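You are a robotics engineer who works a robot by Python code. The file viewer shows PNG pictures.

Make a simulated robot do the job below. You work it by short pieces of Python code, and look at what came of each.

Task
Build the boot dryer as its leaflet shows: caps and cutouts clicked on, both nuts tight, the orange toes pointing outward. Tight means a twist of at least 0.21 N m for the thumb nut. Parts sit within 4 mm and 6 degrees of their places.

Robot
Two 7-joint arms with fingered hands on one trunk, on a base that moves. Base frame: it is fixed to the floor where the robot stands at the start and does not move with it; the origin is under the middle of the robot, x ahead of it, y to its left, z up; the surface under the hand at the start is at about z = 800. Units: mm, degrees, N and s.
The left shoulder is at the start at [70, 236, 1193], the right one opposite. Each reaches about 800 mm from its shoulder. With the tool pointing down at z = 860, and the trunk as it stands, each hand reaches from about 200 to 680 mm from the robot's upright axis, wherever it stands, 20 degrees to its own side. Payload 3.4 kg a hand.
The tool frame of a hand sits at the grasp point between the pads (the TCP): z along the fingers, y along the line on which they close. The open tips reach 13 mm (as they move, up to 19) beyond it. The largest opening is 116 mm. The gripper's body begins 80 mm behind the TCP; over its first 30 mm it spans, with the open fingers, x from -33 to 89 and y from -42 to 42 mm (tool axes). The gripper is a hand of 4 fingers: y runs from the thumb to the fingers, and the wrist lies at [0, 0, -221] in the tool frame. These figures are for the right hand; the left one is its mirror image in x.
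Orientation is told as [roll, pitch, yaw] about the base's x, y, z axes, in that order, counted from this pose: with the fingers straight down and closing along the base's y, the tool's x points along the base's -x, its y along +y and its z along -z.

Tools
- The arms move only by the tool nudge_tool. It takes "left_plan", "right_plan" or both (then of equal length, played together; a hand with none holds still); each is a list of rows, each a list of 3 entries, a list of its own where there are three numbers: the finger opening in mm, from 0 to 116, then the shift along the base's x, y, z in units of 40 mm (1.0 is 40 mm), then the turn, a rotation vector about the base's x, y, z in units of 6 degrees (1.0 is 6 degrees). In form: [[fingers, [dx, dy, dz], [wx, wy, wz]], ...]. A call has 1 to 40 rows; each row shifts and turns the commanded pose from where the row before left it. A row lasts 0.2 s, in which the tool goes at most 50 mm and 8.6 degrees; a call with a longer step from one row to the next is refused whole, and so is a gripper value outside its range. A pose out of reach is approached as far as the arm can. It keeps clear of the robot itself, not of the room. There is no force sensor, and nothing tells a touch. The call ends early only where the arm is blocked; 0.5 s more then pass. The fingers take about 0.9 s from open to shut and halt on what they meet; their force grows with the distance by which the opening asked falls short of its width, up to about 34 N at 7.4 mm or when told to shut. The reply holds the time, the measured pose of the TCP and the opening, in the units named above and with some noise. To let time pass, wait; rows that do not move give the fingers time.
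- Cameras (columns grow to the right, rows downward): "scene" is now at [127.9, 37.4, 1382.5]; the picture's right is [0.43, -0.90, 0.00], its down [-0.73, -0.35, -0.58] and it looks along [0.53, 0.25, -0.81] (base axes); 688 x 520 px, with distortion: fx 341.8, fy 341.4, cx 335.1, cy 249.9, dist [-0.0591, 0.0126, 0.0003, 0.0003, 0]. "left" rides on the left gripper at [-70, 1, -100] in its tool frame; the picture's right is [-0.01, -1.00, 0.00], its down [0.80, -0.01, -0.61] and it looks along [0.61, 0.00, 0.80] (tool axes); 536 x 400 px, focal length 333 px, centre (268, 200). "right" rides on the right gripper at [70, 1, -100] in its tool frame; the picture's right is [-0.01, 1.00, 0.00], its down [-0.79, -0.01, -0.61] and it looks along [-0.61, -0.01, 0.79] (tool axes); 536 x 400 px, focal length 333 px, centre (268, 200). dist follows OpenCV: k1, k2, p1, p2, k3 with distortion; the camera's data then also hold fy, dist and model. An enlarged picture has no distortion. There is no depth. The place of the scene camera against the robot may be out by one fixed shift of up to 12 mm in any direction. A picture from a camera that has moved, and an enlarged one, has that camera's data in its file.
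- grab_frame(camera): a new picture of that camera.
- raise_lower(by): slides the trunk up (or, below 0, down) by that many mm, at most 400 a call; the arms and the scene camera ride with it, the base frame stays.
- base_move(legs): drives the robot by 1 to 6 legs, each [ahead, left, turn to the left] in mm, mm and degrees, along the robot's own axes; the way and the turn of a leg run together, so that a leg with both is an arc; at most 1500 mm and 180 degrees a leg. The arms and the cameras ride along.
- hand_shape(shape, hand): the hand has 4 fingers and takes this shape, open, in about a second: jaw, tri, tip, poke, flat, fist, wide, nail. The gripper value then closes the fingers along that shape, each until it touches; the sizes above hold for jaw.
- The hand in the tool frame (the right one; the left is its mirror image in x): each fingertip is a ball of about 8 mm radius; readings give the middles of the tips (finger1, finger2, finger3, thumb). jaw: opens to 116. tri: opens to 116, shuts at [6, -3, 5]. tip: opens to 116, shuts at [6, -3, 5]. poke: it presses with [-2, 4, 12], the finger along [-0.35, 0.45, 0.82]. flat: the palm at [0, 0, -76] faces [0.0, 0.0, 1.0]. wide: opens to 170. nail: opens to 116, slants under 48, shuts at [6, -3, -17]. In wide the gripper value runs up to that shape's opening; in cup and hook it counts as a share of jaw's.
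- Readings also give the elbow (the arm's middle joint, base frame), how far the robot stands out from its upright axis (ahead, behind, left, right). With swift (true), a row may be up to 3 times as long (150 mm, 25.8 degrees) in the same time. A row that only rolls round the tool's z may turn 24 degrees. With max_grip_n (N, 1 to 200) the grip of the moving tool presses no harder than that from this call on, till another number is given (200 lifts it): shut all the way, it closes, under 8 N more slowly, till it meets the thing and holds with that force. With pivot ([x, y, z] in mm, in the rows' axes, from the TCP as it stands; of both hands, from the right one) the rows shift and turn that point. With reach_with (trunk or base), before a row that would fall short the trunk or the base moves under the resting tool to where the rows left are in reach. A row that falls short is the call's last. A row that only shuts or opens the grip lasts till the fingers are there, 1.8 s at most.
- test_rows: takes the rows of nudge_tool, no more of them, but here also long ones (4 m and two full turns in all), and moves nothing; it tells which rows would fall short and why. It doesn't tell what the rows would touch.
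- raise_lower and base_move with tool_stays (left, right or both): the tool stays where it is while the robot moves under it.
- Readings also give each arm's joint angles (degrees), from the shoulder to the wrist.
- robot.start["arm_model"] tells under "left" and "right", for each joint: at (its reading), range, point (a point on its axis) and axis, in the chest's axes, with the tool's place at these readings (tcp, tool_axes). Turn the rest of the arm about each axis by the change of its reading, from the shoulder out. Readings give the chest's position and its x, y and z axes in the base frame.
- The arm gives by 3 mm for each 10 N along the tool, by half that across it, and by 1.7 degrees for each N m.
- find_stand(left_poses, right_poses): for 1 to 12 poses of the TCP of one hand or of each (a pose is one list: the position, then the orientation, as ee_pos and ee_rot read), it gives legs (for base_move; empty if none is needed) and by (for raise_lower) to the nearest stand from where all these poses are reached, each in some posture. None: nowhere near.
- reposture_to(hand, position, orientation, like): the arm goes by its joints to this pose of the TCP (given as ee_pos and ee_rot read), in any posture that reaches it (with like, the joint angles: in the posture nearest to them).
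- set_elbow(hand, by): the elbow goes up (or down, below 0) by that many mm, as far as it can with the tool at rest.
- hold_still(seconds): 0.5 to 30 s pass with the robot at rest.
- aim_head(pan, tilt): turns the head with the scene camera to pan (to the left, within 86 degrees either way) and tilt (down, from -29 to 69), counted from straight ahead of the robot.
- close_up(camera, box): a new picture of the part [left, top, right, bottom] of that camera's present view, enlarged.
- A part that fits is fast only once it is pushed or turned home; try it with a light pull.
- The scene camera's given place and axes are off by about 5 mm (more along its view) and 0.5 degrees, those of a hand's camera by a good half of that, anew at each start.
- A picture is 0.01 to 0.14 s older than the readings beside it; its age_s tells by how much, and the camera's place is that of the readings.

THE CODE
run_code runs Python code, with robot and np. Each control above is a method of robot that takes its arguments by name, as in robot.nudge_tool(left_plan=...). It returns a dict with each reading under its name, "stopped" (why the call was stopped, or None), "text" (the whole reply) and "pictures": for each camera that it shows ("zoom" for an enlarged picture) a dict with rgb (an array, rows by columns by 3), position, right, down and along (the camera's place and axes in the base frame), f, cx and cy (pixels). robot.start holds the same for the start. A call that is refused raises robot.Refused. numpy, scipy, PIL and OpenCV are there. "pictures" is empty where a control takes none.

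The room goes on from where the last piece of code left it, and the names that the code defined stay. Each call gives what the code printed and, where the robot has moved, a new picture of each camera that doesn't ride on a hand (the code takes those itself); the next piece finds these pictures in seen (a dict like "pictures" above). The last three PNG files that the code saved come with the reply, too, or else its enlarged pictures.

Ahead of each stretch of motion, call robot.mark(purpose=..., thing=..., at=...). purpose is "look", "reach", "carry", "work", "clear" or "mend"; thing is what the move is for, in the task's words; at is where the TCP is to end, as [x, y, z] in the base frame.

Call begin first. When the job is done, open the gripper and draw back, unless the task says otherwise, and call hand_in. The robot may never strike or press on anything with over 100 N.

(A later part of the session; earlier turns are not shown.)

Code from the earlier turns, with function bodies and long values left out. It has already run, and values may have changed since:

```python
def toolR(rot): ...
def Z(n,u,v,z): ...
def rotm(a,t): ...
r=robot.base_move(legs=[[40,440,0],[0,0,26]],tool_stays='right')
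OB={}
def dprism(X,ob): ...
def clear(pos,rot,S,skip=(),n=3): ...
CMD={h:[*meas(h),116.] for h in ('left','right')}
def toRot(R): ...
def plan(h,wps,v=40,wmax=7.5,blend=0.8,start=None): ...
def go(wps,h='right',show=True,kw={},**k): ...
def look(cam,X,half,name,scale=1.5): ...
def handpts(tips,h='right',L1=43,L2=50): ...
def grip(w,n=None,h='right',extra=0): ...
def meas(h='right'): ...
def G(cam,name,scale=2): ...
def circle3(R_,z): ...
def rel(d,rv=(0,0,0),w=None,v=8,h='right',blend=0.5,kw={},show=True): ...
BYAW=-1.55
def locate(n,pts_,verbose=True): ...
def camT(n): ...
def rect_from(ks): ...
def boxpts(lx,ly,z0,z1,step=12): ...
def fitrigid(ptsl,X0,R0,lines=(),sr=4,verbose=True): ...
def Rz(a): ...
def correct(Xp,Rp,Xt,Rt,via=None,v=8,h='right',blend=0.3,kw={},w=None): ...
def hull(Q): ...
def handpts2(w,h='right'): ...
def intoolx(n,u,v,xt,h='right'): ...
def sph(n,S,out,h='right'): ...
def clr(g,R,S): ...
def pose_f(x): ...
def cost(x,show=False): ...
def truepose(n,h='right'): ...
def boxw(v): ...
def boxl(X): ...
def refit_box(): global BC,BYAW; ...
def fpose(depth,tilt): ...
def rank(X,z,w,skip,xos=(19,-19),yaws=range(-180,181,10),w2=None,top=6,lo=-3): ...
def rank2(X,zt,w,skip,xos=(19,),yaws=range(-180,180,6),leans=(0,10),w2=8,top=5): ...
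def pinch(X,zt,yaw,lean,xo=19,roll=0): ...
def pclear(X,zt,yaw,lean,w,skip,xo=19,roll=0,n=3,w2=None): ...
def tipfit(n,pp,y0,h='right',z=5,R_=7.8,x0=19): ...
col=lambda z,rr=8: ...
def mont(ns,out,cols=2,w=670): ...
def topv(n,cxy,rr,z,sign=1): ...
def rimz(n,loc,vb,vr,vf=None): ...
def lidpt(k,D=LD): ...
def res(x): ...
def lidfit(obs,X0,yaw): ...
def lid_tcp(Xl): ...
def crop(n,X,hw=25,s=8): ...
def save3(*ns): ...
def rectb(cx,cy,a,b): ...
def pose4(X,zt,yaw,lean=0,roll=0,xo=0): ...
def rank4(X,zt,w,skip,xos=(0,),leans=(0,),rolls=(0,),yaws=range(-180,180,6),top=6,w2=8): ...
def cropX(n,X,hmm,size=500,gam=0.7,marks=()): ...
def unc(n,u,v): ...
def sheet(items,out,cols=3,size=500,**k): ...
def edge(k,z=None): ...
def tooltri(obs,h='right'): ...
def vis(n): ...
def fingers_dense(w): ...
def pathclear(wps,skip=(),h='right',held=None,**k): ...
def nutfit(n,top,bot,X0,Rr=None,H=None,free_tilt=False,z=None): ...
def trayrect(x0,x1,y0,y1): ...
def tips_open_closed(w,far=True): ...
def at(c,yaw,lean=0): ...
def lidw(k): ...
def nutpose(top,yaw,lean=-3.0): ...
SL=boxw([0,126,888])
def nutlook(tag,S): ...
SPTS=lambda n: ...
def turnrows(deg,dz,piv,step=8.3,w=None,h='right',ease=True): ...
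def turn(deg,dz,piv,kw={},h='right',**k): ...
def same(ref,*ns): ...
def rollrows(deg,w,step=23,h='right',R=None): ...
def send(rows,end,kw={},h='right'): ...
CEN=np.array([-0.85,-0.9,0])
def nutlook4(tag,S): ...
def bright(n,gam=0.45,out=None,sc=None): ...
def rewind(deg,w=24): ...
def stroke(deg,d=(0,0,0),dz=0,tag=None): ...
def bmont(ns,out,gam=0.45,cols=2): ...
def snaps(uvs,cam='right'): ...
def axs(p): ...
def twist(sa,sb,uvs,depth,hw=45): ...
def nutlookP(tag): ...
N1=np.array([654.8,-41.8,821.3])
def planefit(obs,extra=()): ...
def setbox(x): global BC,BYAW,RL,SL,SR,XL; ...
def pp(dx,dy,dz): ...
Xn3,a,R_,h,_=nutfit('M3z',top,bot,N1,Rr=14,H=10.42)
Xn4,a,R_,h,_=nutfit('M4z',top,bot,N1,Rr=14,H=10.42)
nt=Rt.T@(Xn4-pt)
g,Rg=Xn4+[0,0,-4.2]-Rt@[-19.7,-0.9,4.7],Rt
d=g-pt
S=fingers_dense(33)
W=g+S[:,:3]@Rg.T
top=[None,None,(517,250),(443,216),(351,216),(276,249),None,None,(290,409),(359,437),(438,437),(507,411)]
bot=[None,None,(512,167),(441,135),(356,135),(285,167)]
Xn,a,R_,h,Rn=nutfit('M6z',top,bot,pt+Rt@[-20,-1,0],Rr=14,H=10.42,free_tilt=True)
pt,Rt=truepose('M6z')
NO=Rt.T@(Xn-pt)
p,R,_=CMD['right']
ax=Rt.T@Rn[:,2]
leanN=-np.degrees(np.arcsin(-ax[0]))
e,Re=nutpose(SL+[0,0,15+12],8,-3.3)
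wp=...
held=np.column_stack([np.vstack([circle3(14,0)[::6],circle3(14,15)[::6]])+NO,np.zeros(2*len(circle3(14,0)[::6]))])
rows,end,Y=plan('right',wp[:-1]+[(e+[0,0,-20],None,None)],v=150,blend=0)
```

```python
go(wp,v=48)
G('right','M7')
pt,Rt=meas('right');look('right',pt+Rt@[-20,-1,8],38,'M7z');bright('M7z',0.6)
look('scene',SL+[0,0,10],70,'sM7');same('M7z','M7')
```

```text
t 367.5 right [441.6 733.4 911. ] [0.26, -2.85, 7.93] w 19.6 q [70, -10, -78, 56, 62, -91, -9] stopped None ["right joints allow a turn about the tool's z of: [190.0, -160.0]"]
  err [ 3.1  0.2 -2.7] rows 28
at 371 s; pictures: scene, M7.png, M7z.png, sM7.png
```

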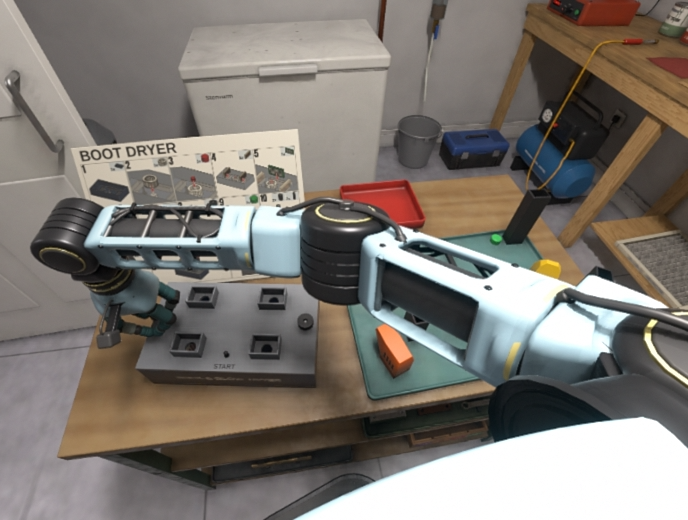

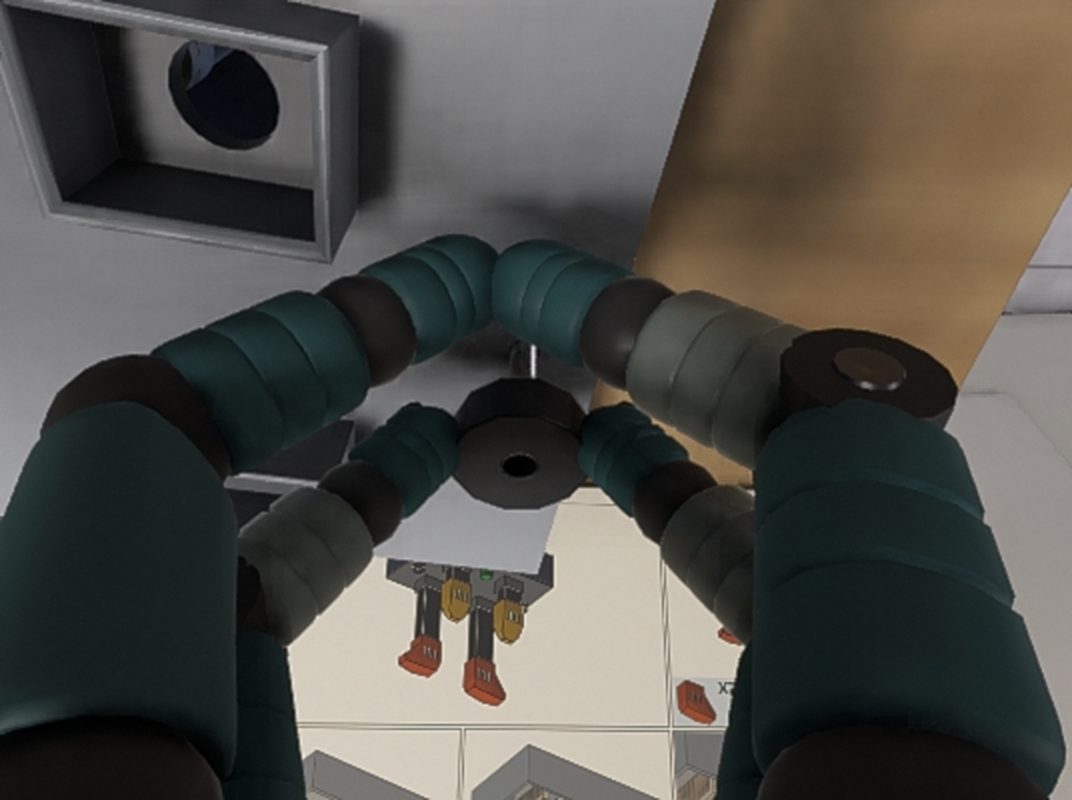

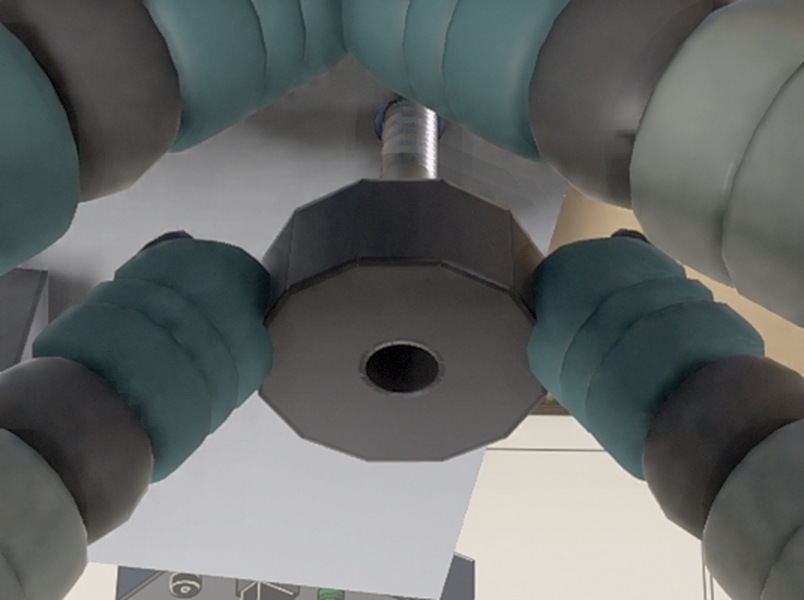

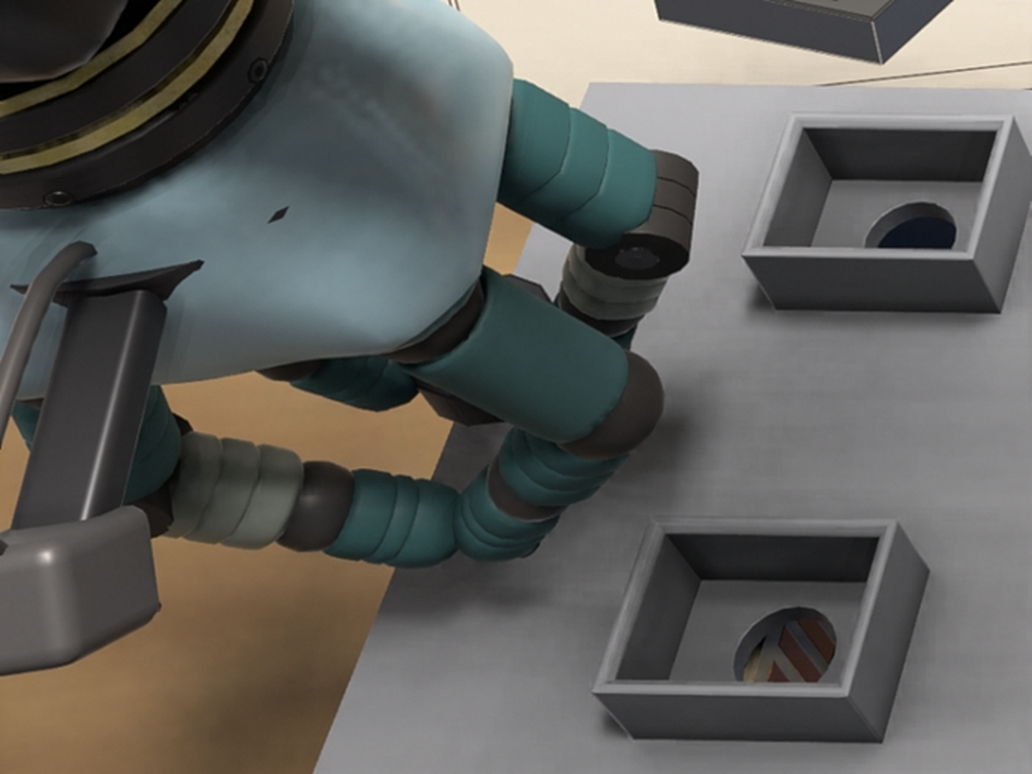

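```python
locate('M7z',[('M7',lidw(k),u,v) for k,u,v in (('sFL_FL',328,47),('sFL_FL0',360,15),('sFL_BL',333,263),('sFL_BL0',358,210),('sFL_BR',45,216),('sBL_FL0',353,420))]+[('M7z',lidw('lidBL'),439,598),('M7z',lidw('holeL'),410,121)])
top=[None,None,(513,291),(443,259),(358,259),(286,289),None,(258,389),(301,436),(366,461),(443,461),(507,436)]
bot=[None,None,(508,210),(442,180),(362,179),(294,209)]
Xf,a,R_,h,Rn=nutfit('M7z',top,bot,SL+[0,0,25],Rr=14,H=10.42,free_tilt=True);pt,Rt=truepose('M7z');print(boxl(Xf),Rt.T@(Xf-pt))
print('stud',boxl(Z('M7z',411,124,875.2)),boxl(Z('M7z',410,175,883)))
```

```text
cam M7z [0.1, -2.08, 0.32, -0.03, -0.09, 0.12] res [2.0, -1.7, -0.2, -0.3, 0.2, -0.9, -0.3, -0.3, 0.6, 1.4, 2.4, -0.4, -0.7, 0.3, -1.7, 0.8]
nut [461.71, 735.02, 910.35, 82.53, 14.0, 14.0, 0.24, 2.03] cost 5.3
[  2.1 126.1 910.4] [-21.4  -1.1   0.1]
stud [  0.2 126.3 875.2] [  1.2 126.5 883. ]
at 371 s; pictures: none, as the robot has not moved
```

```python
p,R,_=CMD['right'];c=p+R@NO;dR=rotm([0,1,0],np.radians(-0.8))
e=c+Rz(BYAW)@[-1.9,0.2,0]-dR@R@NO
go([(e+[0,0,-5],dR@R,None,4),(e+[0,0,-12],None,None,3.5)],blend=0.3)
G('right','M8');pt,Rt=meas('right');look('right',pt+Rt@[-20,-1,8],38,'M8z');bright('M8z',0.6)
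```

```text
t 374.5 right [438.9 732.7 895.7] [-0.15, -3.55, 8.04] w 19.6 q [69, -11, -79, 56, 61, -90, -8] stopped None ["right joints allow a turn about the tool's z of: [190.0, -160.0]"]
  err [ 2.4 -0.8 -5.8] rows 5
at 377 s; pictures: scene, M8.png, M8z.png
```

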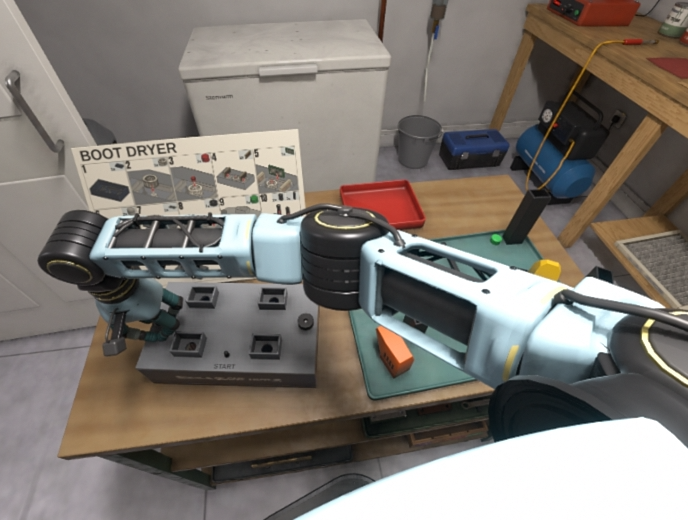

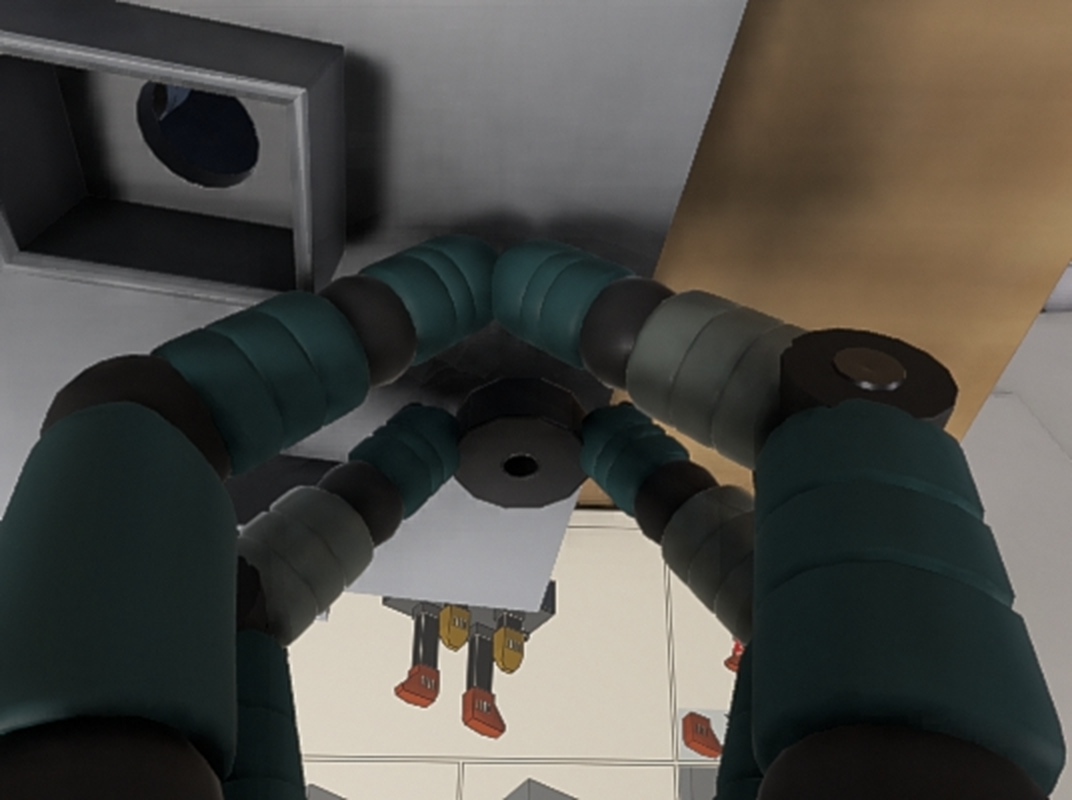

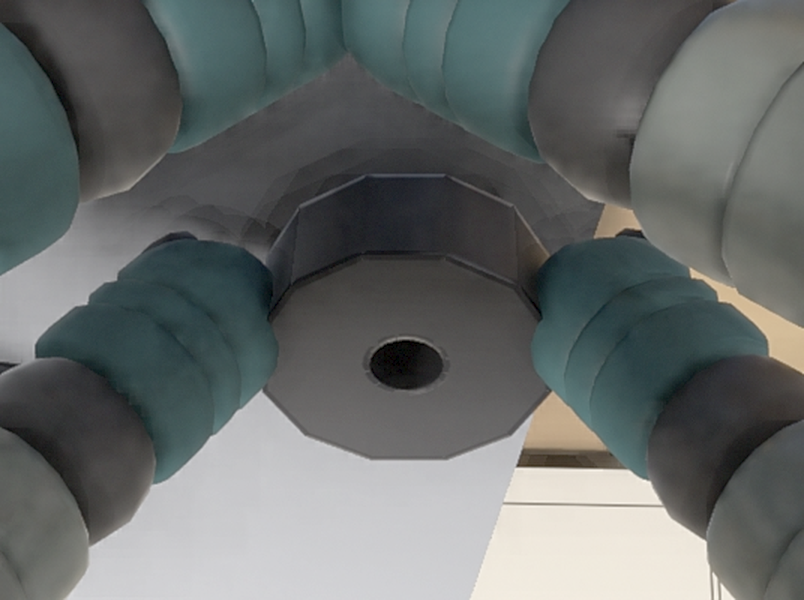

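```python
same('M8z','M8')
locate('M8z',[('M8',lidw(k),u,v) for k,u,v in (('sFL_FL',306,90),('sFL_FL0',344,45),('sFL_BL0',345,245),('sFL_FR0',113,0),('lidBL',540,612))][:3]+[('M8',lidw('lidBL'),540,612)])
top=[None,None,(516,286),(445,254),(362,253),(291,285),None,(262,387),(305,435),(371,459),(448,459),(511,433)]
bot=[None,None,(513,206),(445,175),(369,174),(300,204)]
Xf,a,R_,h,Rn=nutfit('M8z',top,bot,SL+[0,0,10],Rr=14,H=10.42,free_tilt=True);pt,Rt=truepose('M8z');print(boxl(Xf),Rt.T@(Xf-pt),pt)
```

```text
cam M8z [-0.21, -0.77, -0.93, -0.02, -0.16, 0.08] res [0.6, -2.6, -0.0, 0.0, -0.2, 4.5, -2.4, 0.2]
nut [459.56, 735.41, 896.18, 83.02, 14.0, 14.0, 0.46, 0.61] cost 7.9
[ -0.  126.4 896.2] [-21.1  -0.7   0.3] [438.6 733.2 895.2]
at 377 s; pictures: none, as the robot has not moved
```

```python
p,R,_=CMD['right'];piv=[-21.1,-0.7,0]
rel([0,0,-3.5],v=2.5,blend=0.3,show=False)
rows,end,poses=turnrows(-176,-1.0,piv)
S=handpts([(19,5,0),(-19,18,4),(-19,-19,4),(19,-9,0)]);bias=p-pt
print(min(clear(p_-bias,toRot(R_),S,skip=('studL','boxlid'),n=1)[0] for p_,R_ in poses))
tx=robot.test_rows(right_plan=rows)['text'];print(tx[:150])
if tx.startswith('every'):
    robot.mark(purpose='work',thing='second thumb nut',at=end[0].tolist())
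    turn(-176,-1.0,piv)
    G('right','M9');pt,Rt=meas('right');look('right',pt+Rt@[-20,-1,8],38,'M9z');bright('M9z',0.6);same('M9z','M9')
```

```text
(5.5, 'sFL')
right hand would fall short: row 8, 9, 10, 11, 12, 13, 14, 15, 16, 17 (row 8: the arm would meet the robot's body; short by 3.0 mm and 8.0 degrees; th
at 380 s; pictures: scene
```

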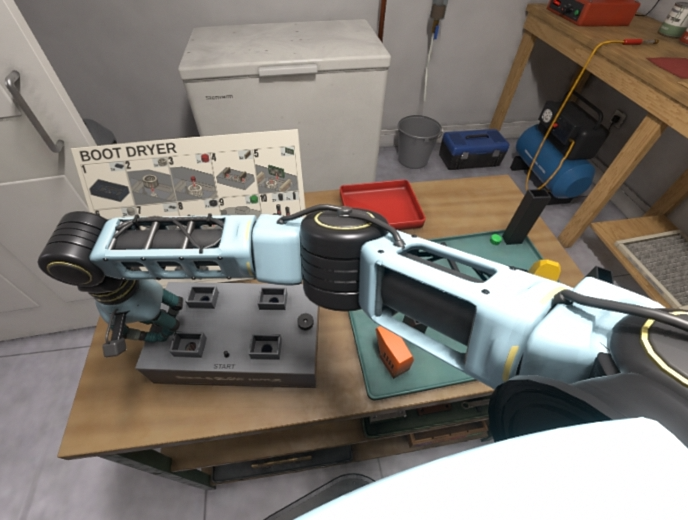

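```python
rows,end,poses=turnrows(-44,-0.3,piv)
tx=robot.test_rows(right_plan=rows)['text'];print(tx[:150])
if tx.startswith('every'):
    robot.mark(purpose='work',thing='second thumb nut',at=end[0].tolist())
    turn(-44,-0.3,piv)
    G('right','M9');pt,Rt=meas('right');look('right',pt+Rt@[-20,-1,8],38,'M9z');bright('M9z',0.6);same('M9z','M9')
```

```text
every row is in reach
right fingertips at the last pose, as now bent (base frame): [[429.0, 762.0, 894.0], [469.0, 753.0, 891.0], [448.0, 723.0, 891.0
t 384.0 right [442.9 748.8 894.7] [-0.26, -3.87, -35.71] w 19.8 q [70, -20, -76, 40, 59, -90, 29] stopped None ["right joints allow a turn about the tool's z of: [120.0, -200.0]"]
  err [ 1.9  0.  -2.9] yaw err 0.3 [[19.3, 2.8, -1.0], [-18.7, 18.5, 4.3], [-18.9, -18.0, 5.0], [19.7, -8.8, 1.5]]
at 387 s; pictures: scene, M9.png, M9z.png
```

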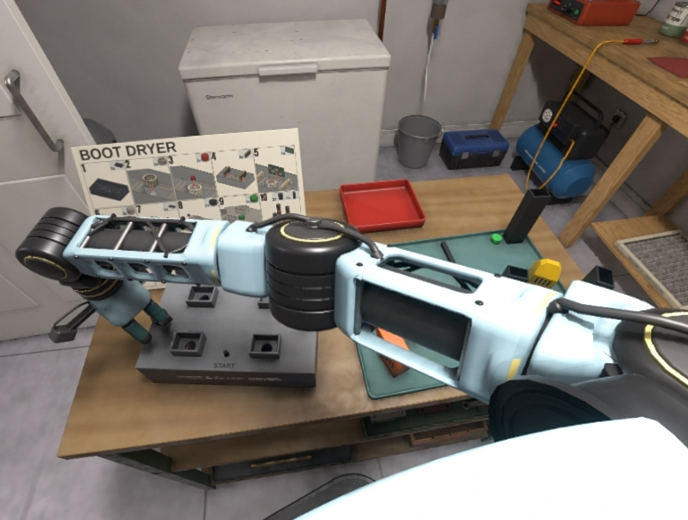

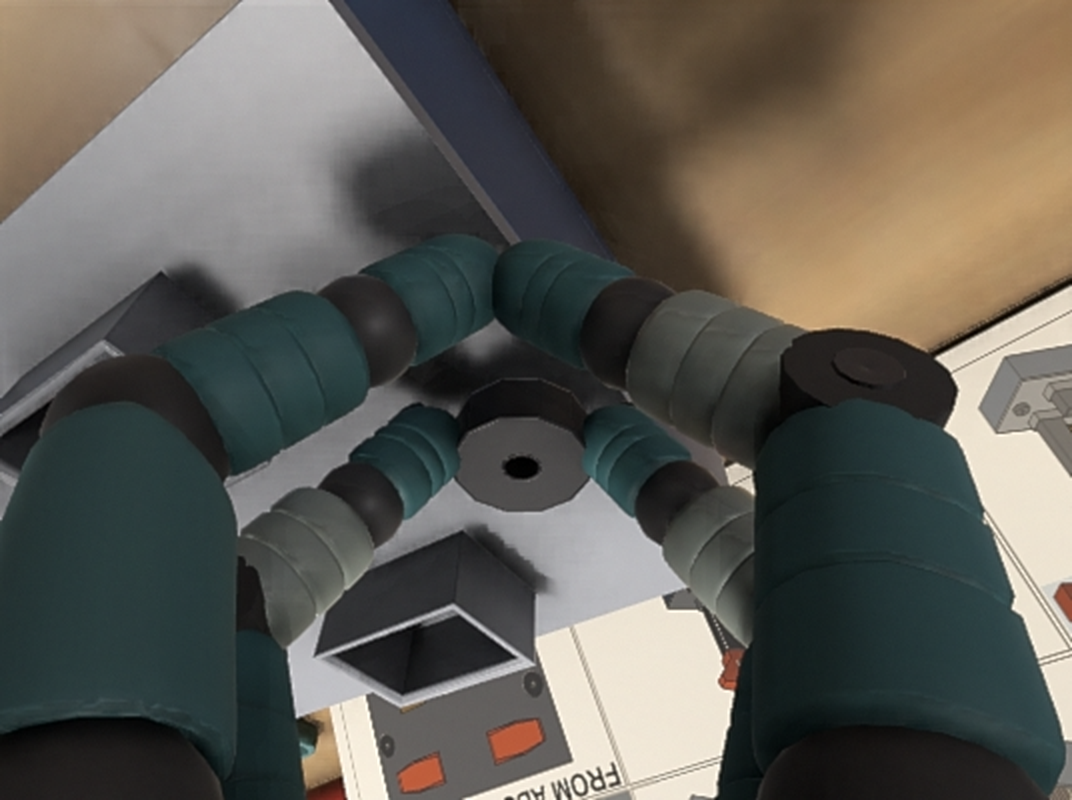

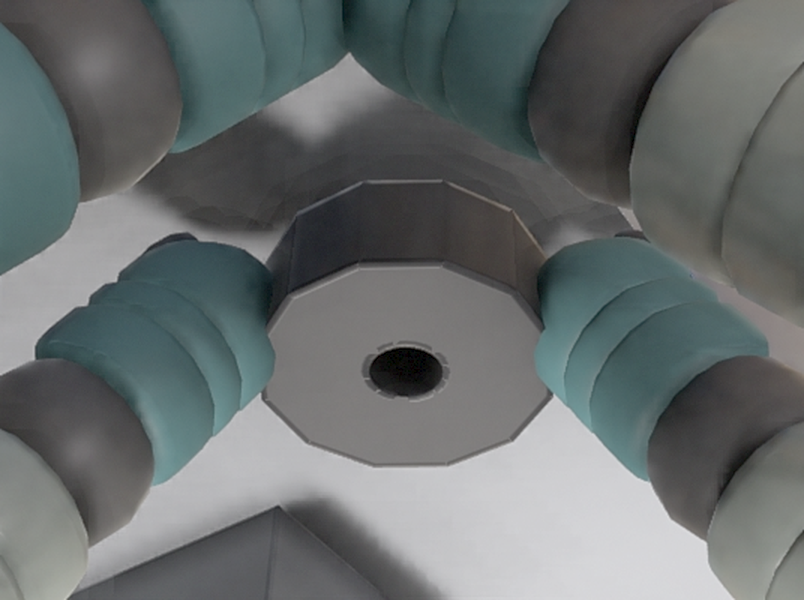

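```python
locate('M9z',[('M9',lidw(k),u,v) for k,u,v in (('sFL_FL',105,342),('sFL_FL0',162,271),('sBL_FL',454,604),('sBL_FL0',464,530),('sBL_BL',535,664),('sBL_FR',315,656),('sBL_BR',401,707))])
top=[None,None,(516,293),(444,262),(361,263),(289,293),None,(263,396),(307,443),(374,466),(448,465),(513,441)]
bot=[None,None,(512,210),(444,180),(364,181),(297,210)]
Xf,a,R_,h,Rn=nutfit('M9z',top,bot,SL+[0,0,10],Rr=14,H=10.42,free_tilt=True);pt,Rt=truepose('M9z');print(boxl(Xf),Rt.T@(Xf-pt),pt)
p,R,_=CMD['right'];bias=p-pt;print(bias)
R1=toolR([0,0,-12]);tg=np.array([SL[0],SL[1],893.0])-R1@CEN+bias
rows1,end1,_=plan('right',[(p+[0,0,1.0],None,33,1),(tg,R1,26,9)],blend=0.3,wmax=8)
rows2,R2=rollrows(172,24,R=R1)
print(robot.test_rows(right_plan=rows1+rows2)['text'][:200])
rows3,R3=rollrows(-340,24,R=R2)
print(robot.test_rows(right_plan=rows1+rows2+rows3)['text'][:200],len(rows1+rows2),len(rows3))
```

```text
cam M9z [-0.29, -1.11, 1.03, -0.02, -0.09, 0.08] res [0.7, -1.7, 0.2, 1.1, 0.6, -0.8, -1.6, 0.2, 0.1, -0.2, -1.6, 1.0, -0.3, -0.0]
nut [459.08, 735.74, 895.53, 40.01, 14.0, 14.0, 0.63, 0.43] cost 8.4
[ -0.5 126.7 895.5] [-21.   -0.6  -0.9] [442.5 748.4 893.3]
[-1.6  0.3  4.4]
every row is in reach
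right fingertips at the last pose, as now bent (base frame): [[476.0, 727.0, 895.0], [435.0, 725.0, 890.0], [447.0, 760.0, 890.0], [480.0, 738.0, 893.0]]
every row is in reach
right fingertips at the last pose, as now bent (base frame): [[478.0, 734.0, 895.0], [440.0, 717.0, 890.0], [440.0, 754.0, 890.0], [478.0, 746.0, 893.0]] 15 16
at 389 s; pictures: scene
```

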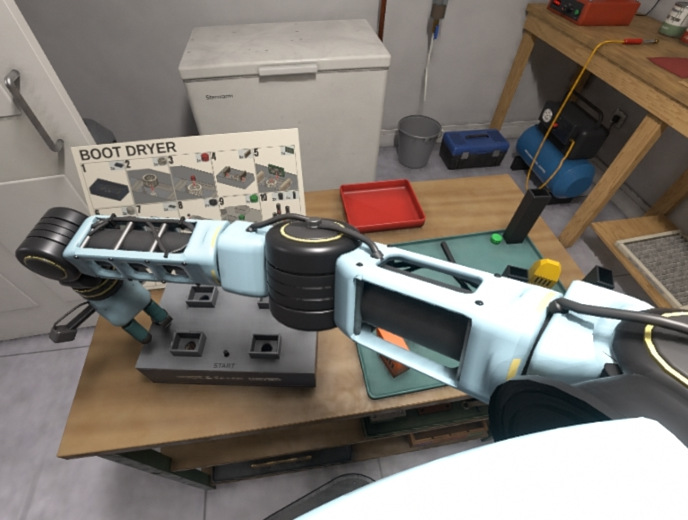

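```python
send(rows1+rows2,[tg,R2,24],kw={'max_grip_n':200})
nutlook4('M10',SL);G('right','M10');bright('M10z')
```

```text
t 399.2 right [459.5 736.6 893.8] [0.27, 0.54, 159.94] w 23.5 q [75, -14, -86, 44, 74, -85, -167] stopped None ["right joints allow a turn about the tool's z of: [340.0, 0.0]"]
  err [ 2.1  0.1 -3.5] yaw err -0.06 [[18.7, 20.1, 4.7], [-19.0, 20.7, 5.7], [-18.4, -19.0, 4.8], [19.2, -19.2, 5.1]] ["right joints allow a turn about the tool's z of: [340.0, 0.0]"]
at 399 s; pictures: scene, M10.png, M10z.png
```

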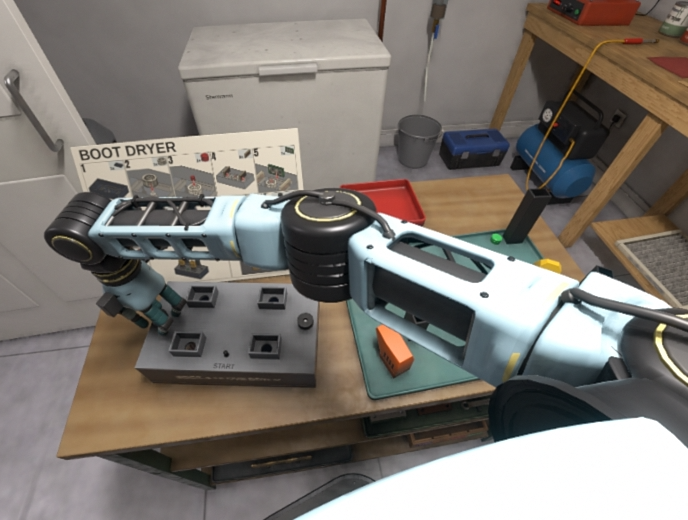

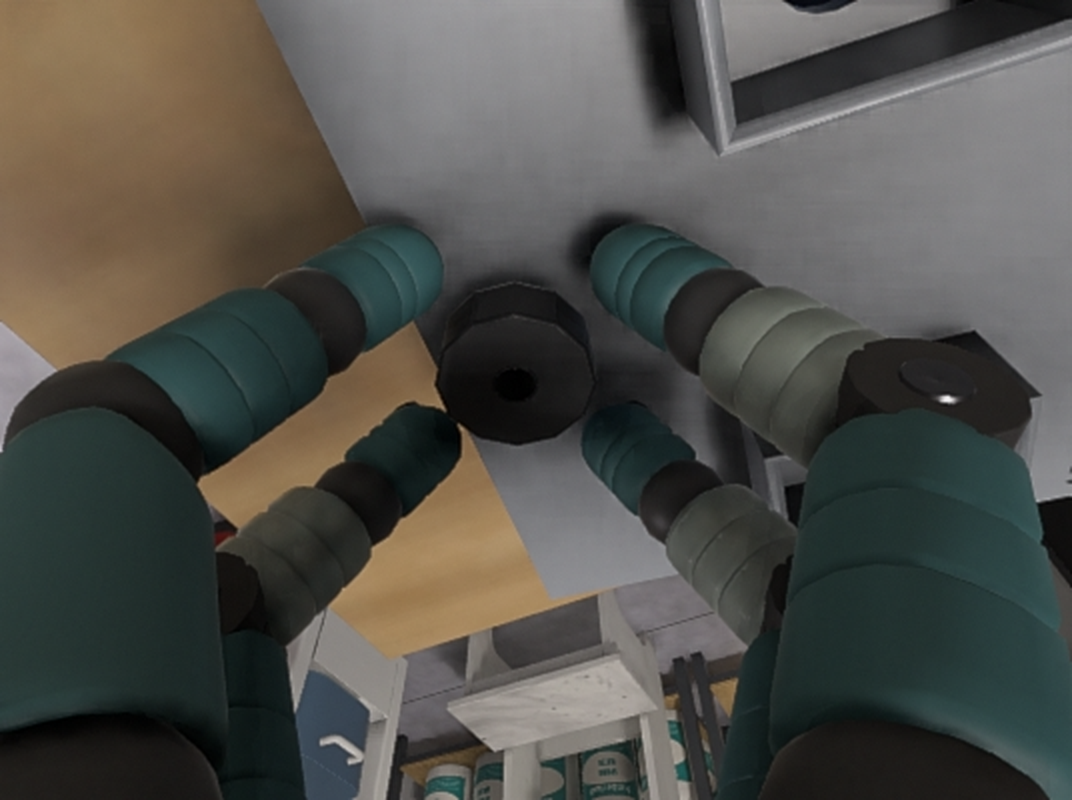

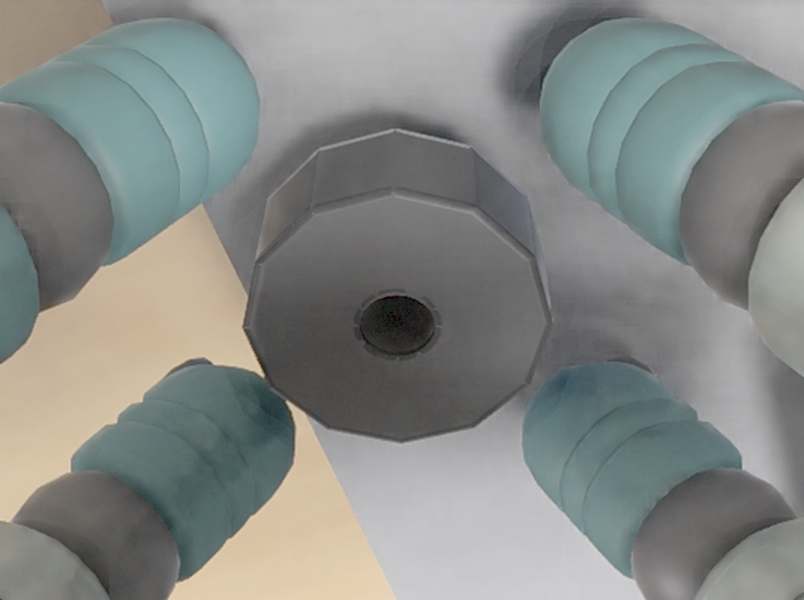

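```python
locate('M10',[('M10',lidw(k),u,v) for k,u,v in (('sBL_FL',723,156),('sBL_FL0',688,107),('sFL_BR0',975,331),('sFL_BR',1041,396),('lidFL',553,599))])
top=[(552,321),(534,259),(476,207),(393,188),(312,209),(256,263),(244,328),(270,386),(329,428),(401,442),(474,427),(530,383)]
bot=[None,(527,197),(471,147),(394,129),(317,151),(267,199)]
Xf,a,R_,h,Rn=nutfit('M10z',top,bot,SL+[0,0,10],Rr=14,H=10.42,free_tilt=True);pt,Rt=truepose('M10z');nt=Rt.T@(Xf-pt);print(boxl(Xf),nt,pt)
```

```text
cam M10 [1.98, -0.87, 0.92, 0.01, 0.02, -0.09] res [-0.5, -0.1, 3.9, 8.5, -0.4, -1.0, 0.2, -1.9, -0.3, 0.4]
nut [459.72, 735.75, 895.5, 250.38, 14.0, 14.0, 0.24, -0.73] cost 5.7
[  0.1 126.7 895.5] [ 0.4 -1.3 -2.9] [458.9 734.6 892.6]
at 399 s; pictures: none, as the robot has not moved
```

```python
R=CMD['right'][1]
stroke(338,d=R@[1.1,-0.5,0],dz=-1.2,tag='M11')
rewind(338)
nutlook4('M12',SL);G('right','M12');save3('M12');bmont(['M11az','M11bz','M12z'],'m1')
```

```text
t 401.7 right [460.3 735.  892.6] [0.44, 0.45, 159.85] w 0.0 q [75, -14, -86, 44, 74, -85, -167] stopped None ["right joints allow a turn about the tool's z of: [340.0, 0.0]"]
  err [ 1.8 -1.6 -3.6] yaw err -0.15 [[20.1, 4.2, 1.4], [-19.2, 3.6, 3.1], [-19.3, -4.1, 1.2], [20.5, -1.2, 2.2]] ["right joints allow a turn about the tool's z of: [340.0, 0.0]"]
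t 405.6 right [461.1 736.  890.9] [0.26, 0.15, -177.91] w 0.0 q [63, -17, -60, 44, 45, -94, 165] stopped None ["right joints allow a turn about the tool's z of: [10.0, -340.0]"]
  err [ 2.6 -0.5 -5.3] yaw err 0.09 [[20.1, 4.2, 1.4], [-19.2, 3.6, 3.1], [-18.7, -2.2, 1.9], [21.2, -2.9, 1.5]] ["right joints allow a turn about the tool's z of: [10.0, -340.0]"]
t 410.3 right [460.2 736.2 893.2] [0.45, 0.43, 160.09] w 24.2 q [75, -14, -85, 44, 73, -85, -168] stopped None ["right joints allow a turn about the tool's z of: [340.0, 0.0]"]
  err [ 1.7 -0.4 -3. ] yaw err 0.09 [[18.8, 19.6, 4.6], [-19.7, 19.8, 4.8], [-19.4, -20.2, 5.1], [17.7, -20.1, 5.7]] ["right joints allow a turn about the tool's z of: [340.0, 0.0]"]
at 410 s; pictures: scene, M12z.png, M12.png, m1.png
```

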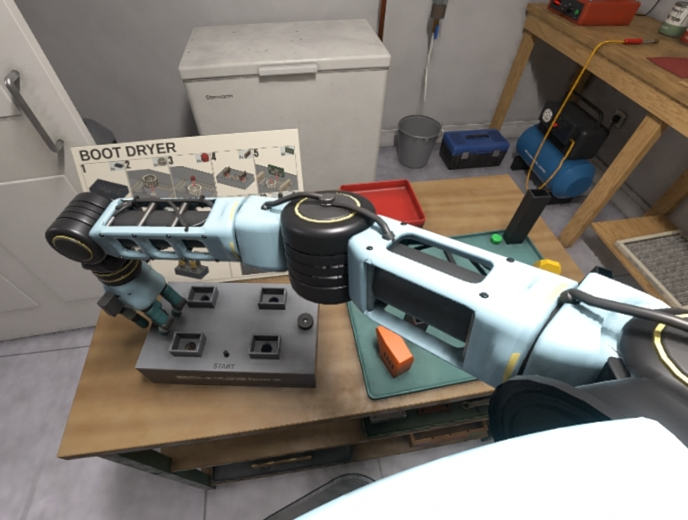

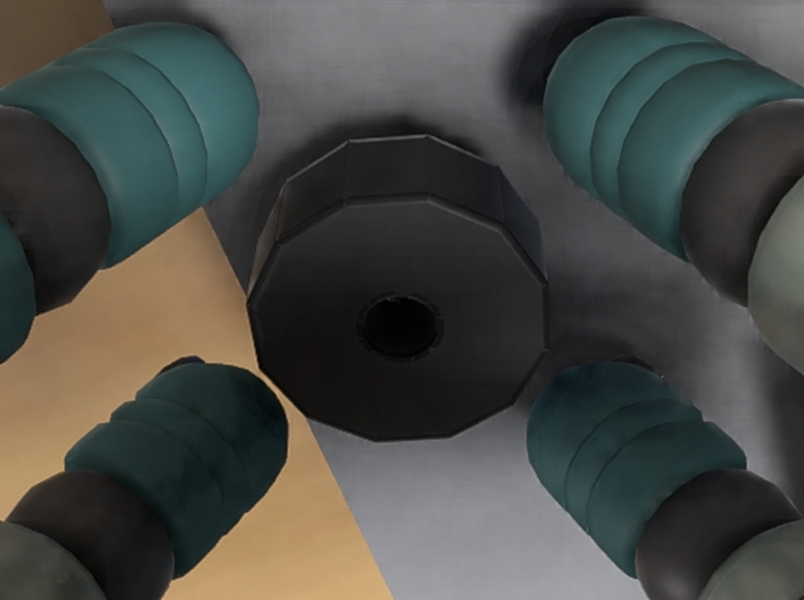

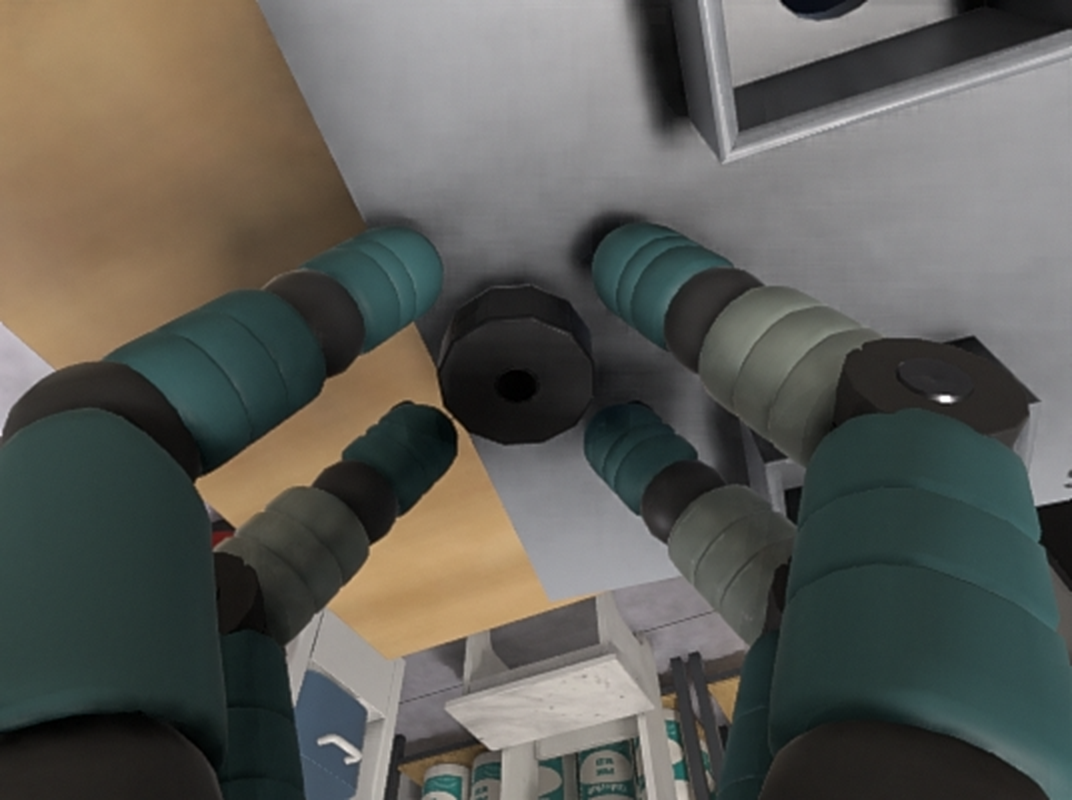

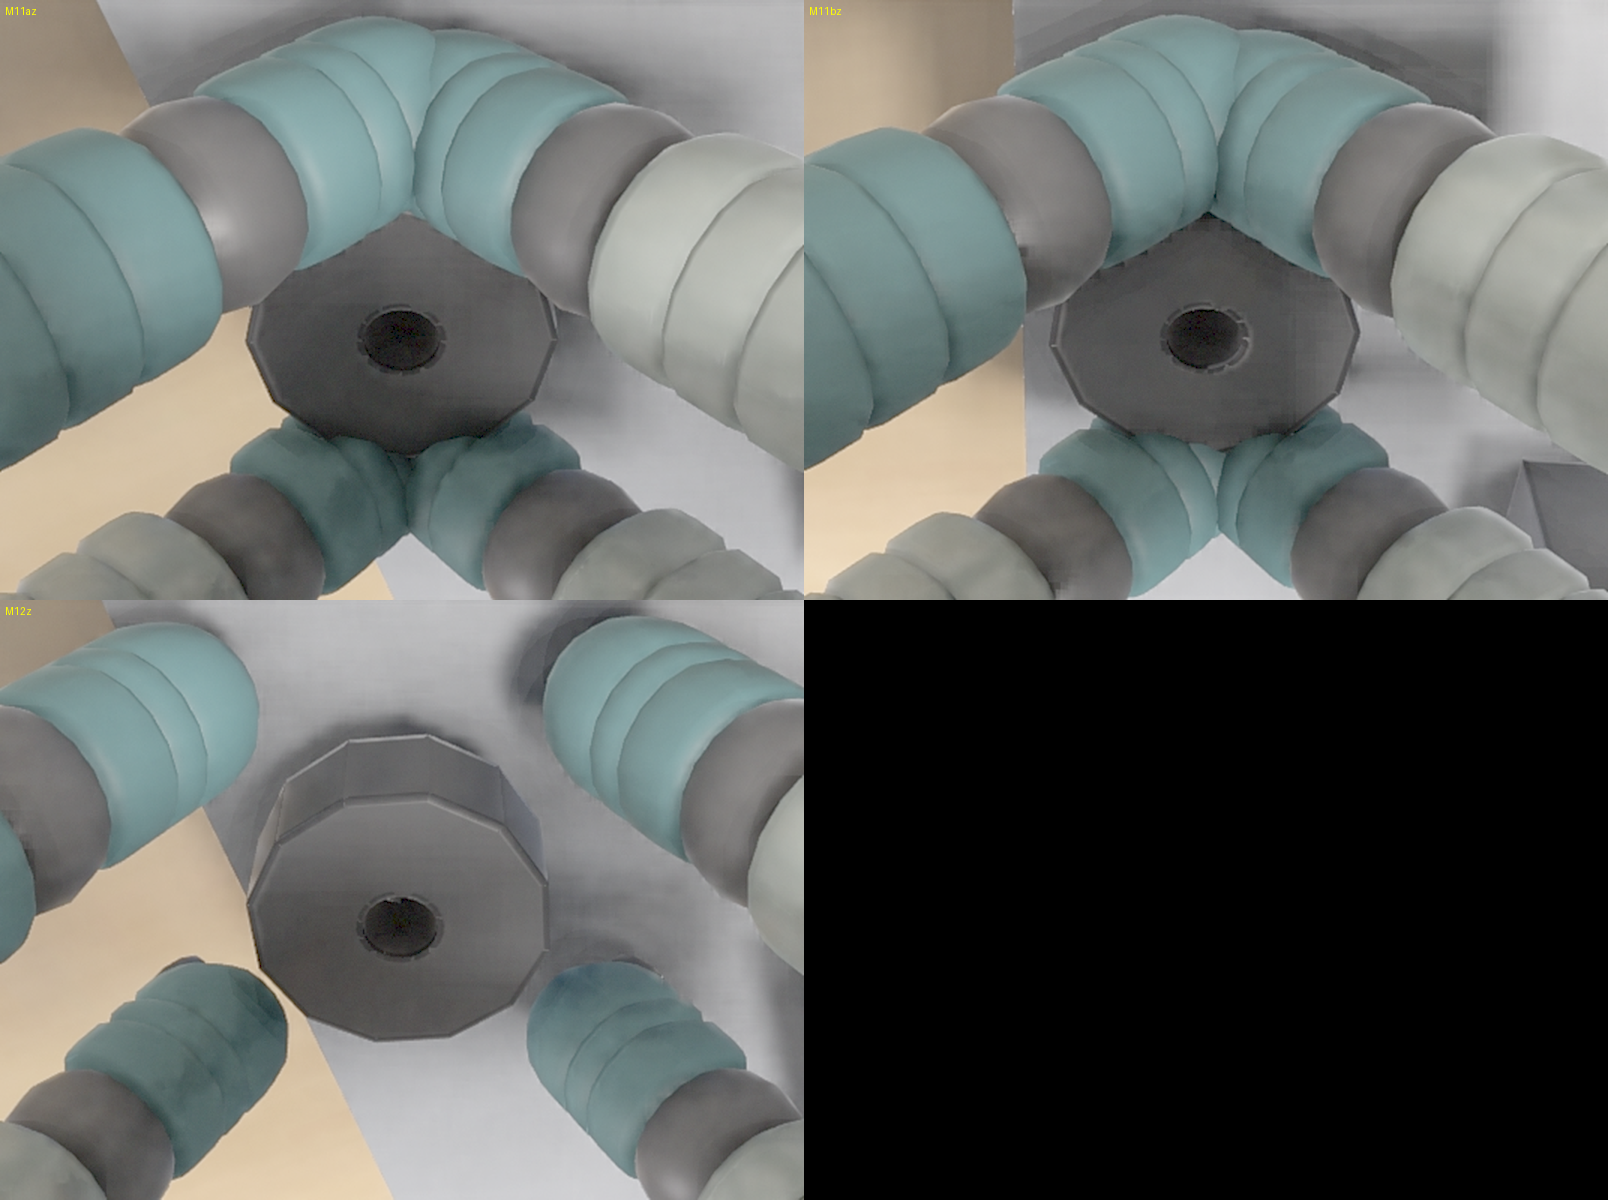

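```python
locate('M12',[('M12',lidw(k),u,v) for k,u,v in (('sBL_FL',725,163),('sFL_BR0',975,336),('sFL_BR',1041,402),('lidFL',551,602))])
top=[(550,349),(546,283),(503,225),(429,194),(345,199),(277,241),(247,304),(259,368),(306,417),(375,441),(452,437),(516,403)]
bot=[None,None,(499,167),(428,135),(349,141),(286,180)]
Xf,a,R_,h,Rn=nutfit('M12z',top,bot,SL+[0,0,10],Rr=14,H=10.42,free_tilt=True);pt,Rt=truepose('M12z');nt=Rt.T@(Xf-pt);print(boxl(Xf),nt,pt)
if Xf[2]<895.1:
    stroke(338,dz=-0.8);rewind(338)
    stroke(338,dz=-0.8,tag='M13');rewind(338)
    nutlook4('M14',SL);G('right','M14');save3('M14');bmont(['M13az','M13bz','M14z'],'m1')
```

```text
cam M12 [1.65, -0.72, 0.99, 0.02, 0.03, -0.2] res [0.2, 0.5, -0.6, -0.3, 0.0, -1.4, 0.9, 0.5]
nut [459.86, 735.63, 894.39, 239.21, 14.0, 14.0, 0.13, -0.3] cost 5.6
[  0.3 126.6 894.4] [-0.1 -1.1 -2.4] [459.6 734.6 891.9]
t 415.1 right [460.2 735.6 891.6] [0.34, 0.16, -177.85] w 0.0 q [64, -17, -62, 44, 47, -94, 166] stopped None ["right joints allow a turn about the tool's z of: [10.0, -340.0]"]
  err [ 1.7 -0.9 -3.8] yaw err 0.15 [[19.6, 2.1, 4.8], [-19.1, 2.9, 3.2], [-19.1, -2.7, 4.8], [20.4, -3.4, 2.0]] ["right joints allow a turn about the tool's z of: [10.0, -340.0]"]
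t 419.9 right [461.9 737.1 892.5] [0.17, 0.2, 160.06] w 25.5 q [73, -14, -83, 43, 71, -86, -168] stopped None ["right joints allow a turn about the tool's z of: [340.0, 0.0]"]
  err [ 3.4  0.6 -2.9] yaw err 0.06 [[19.1, 19.7, 4.1], [-19.5, 19.8, 4.8], [-19.0, -19.9, 3.6], [19.4, -19.8, 4.1]] ["right joints allow a turn about the tool's z of: [340.0, 0.0]"]
t 422.6 right [461.6 736.7 892.8] [0.24, 0.21, 160.07] w 0.0 q [75, -14, -86, 43, 75, -85, -168] stopped None ["right joints allow a turn about the tool's z of: [340.0, 0.0]"]
  err [ 3.   0.1 -1.7] yaw err 0.07 [[19.6, 4.2, 4.9], [-18.2, 4.2, 4.4], [-18.5, -3.6, 4.0], [19.6, -5.1, 5.8]] ["right joints allow a turn about the tool's z of: [340.0, 0.0]"]
t 426.5 right [459.4 736.4 891.1] [0.37, 0.16, -177.88] w 0.0 q [64, -17, -62, 44, 47, -94, 166] stopped None ["right joints allow a turn about the tool's z of: [10.0, -340.0]"]
  err [ 0.9 -0.1 -3.5] yaw err 0.12 [[19.5, 3.0, 4.0], [-18.9, 3.0, 3.3], [-18.5, -3.6, 4.0], [19.1, -1.7, 2.0]] ["right joints allow a turn about the tool's z of: [10.0, -340.0]"]
t 431.2 right [462.6 735.5 890.6] [0.23, 0.26, 160.07] w 24.3 q [74, -14, -84, 43, 72, -85, -168] stopped None ["right joints allow a turn about the tool's z of: [340.0, 0.0]"]
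  err [ 4.  -1.1 -4. ] yaw err 0.07 [[19.4, 19.9, 4.1], [-19.1, 20.2, 4.8], [-19.2, -19.4, 4.7], [17.9, -20.3, 5.0]] ["right joints allow a turn about the tool's z of: [340.0, 0.0]"]
at 431 s; pictures: scene, M14z.png, M14.png, m1.png
```

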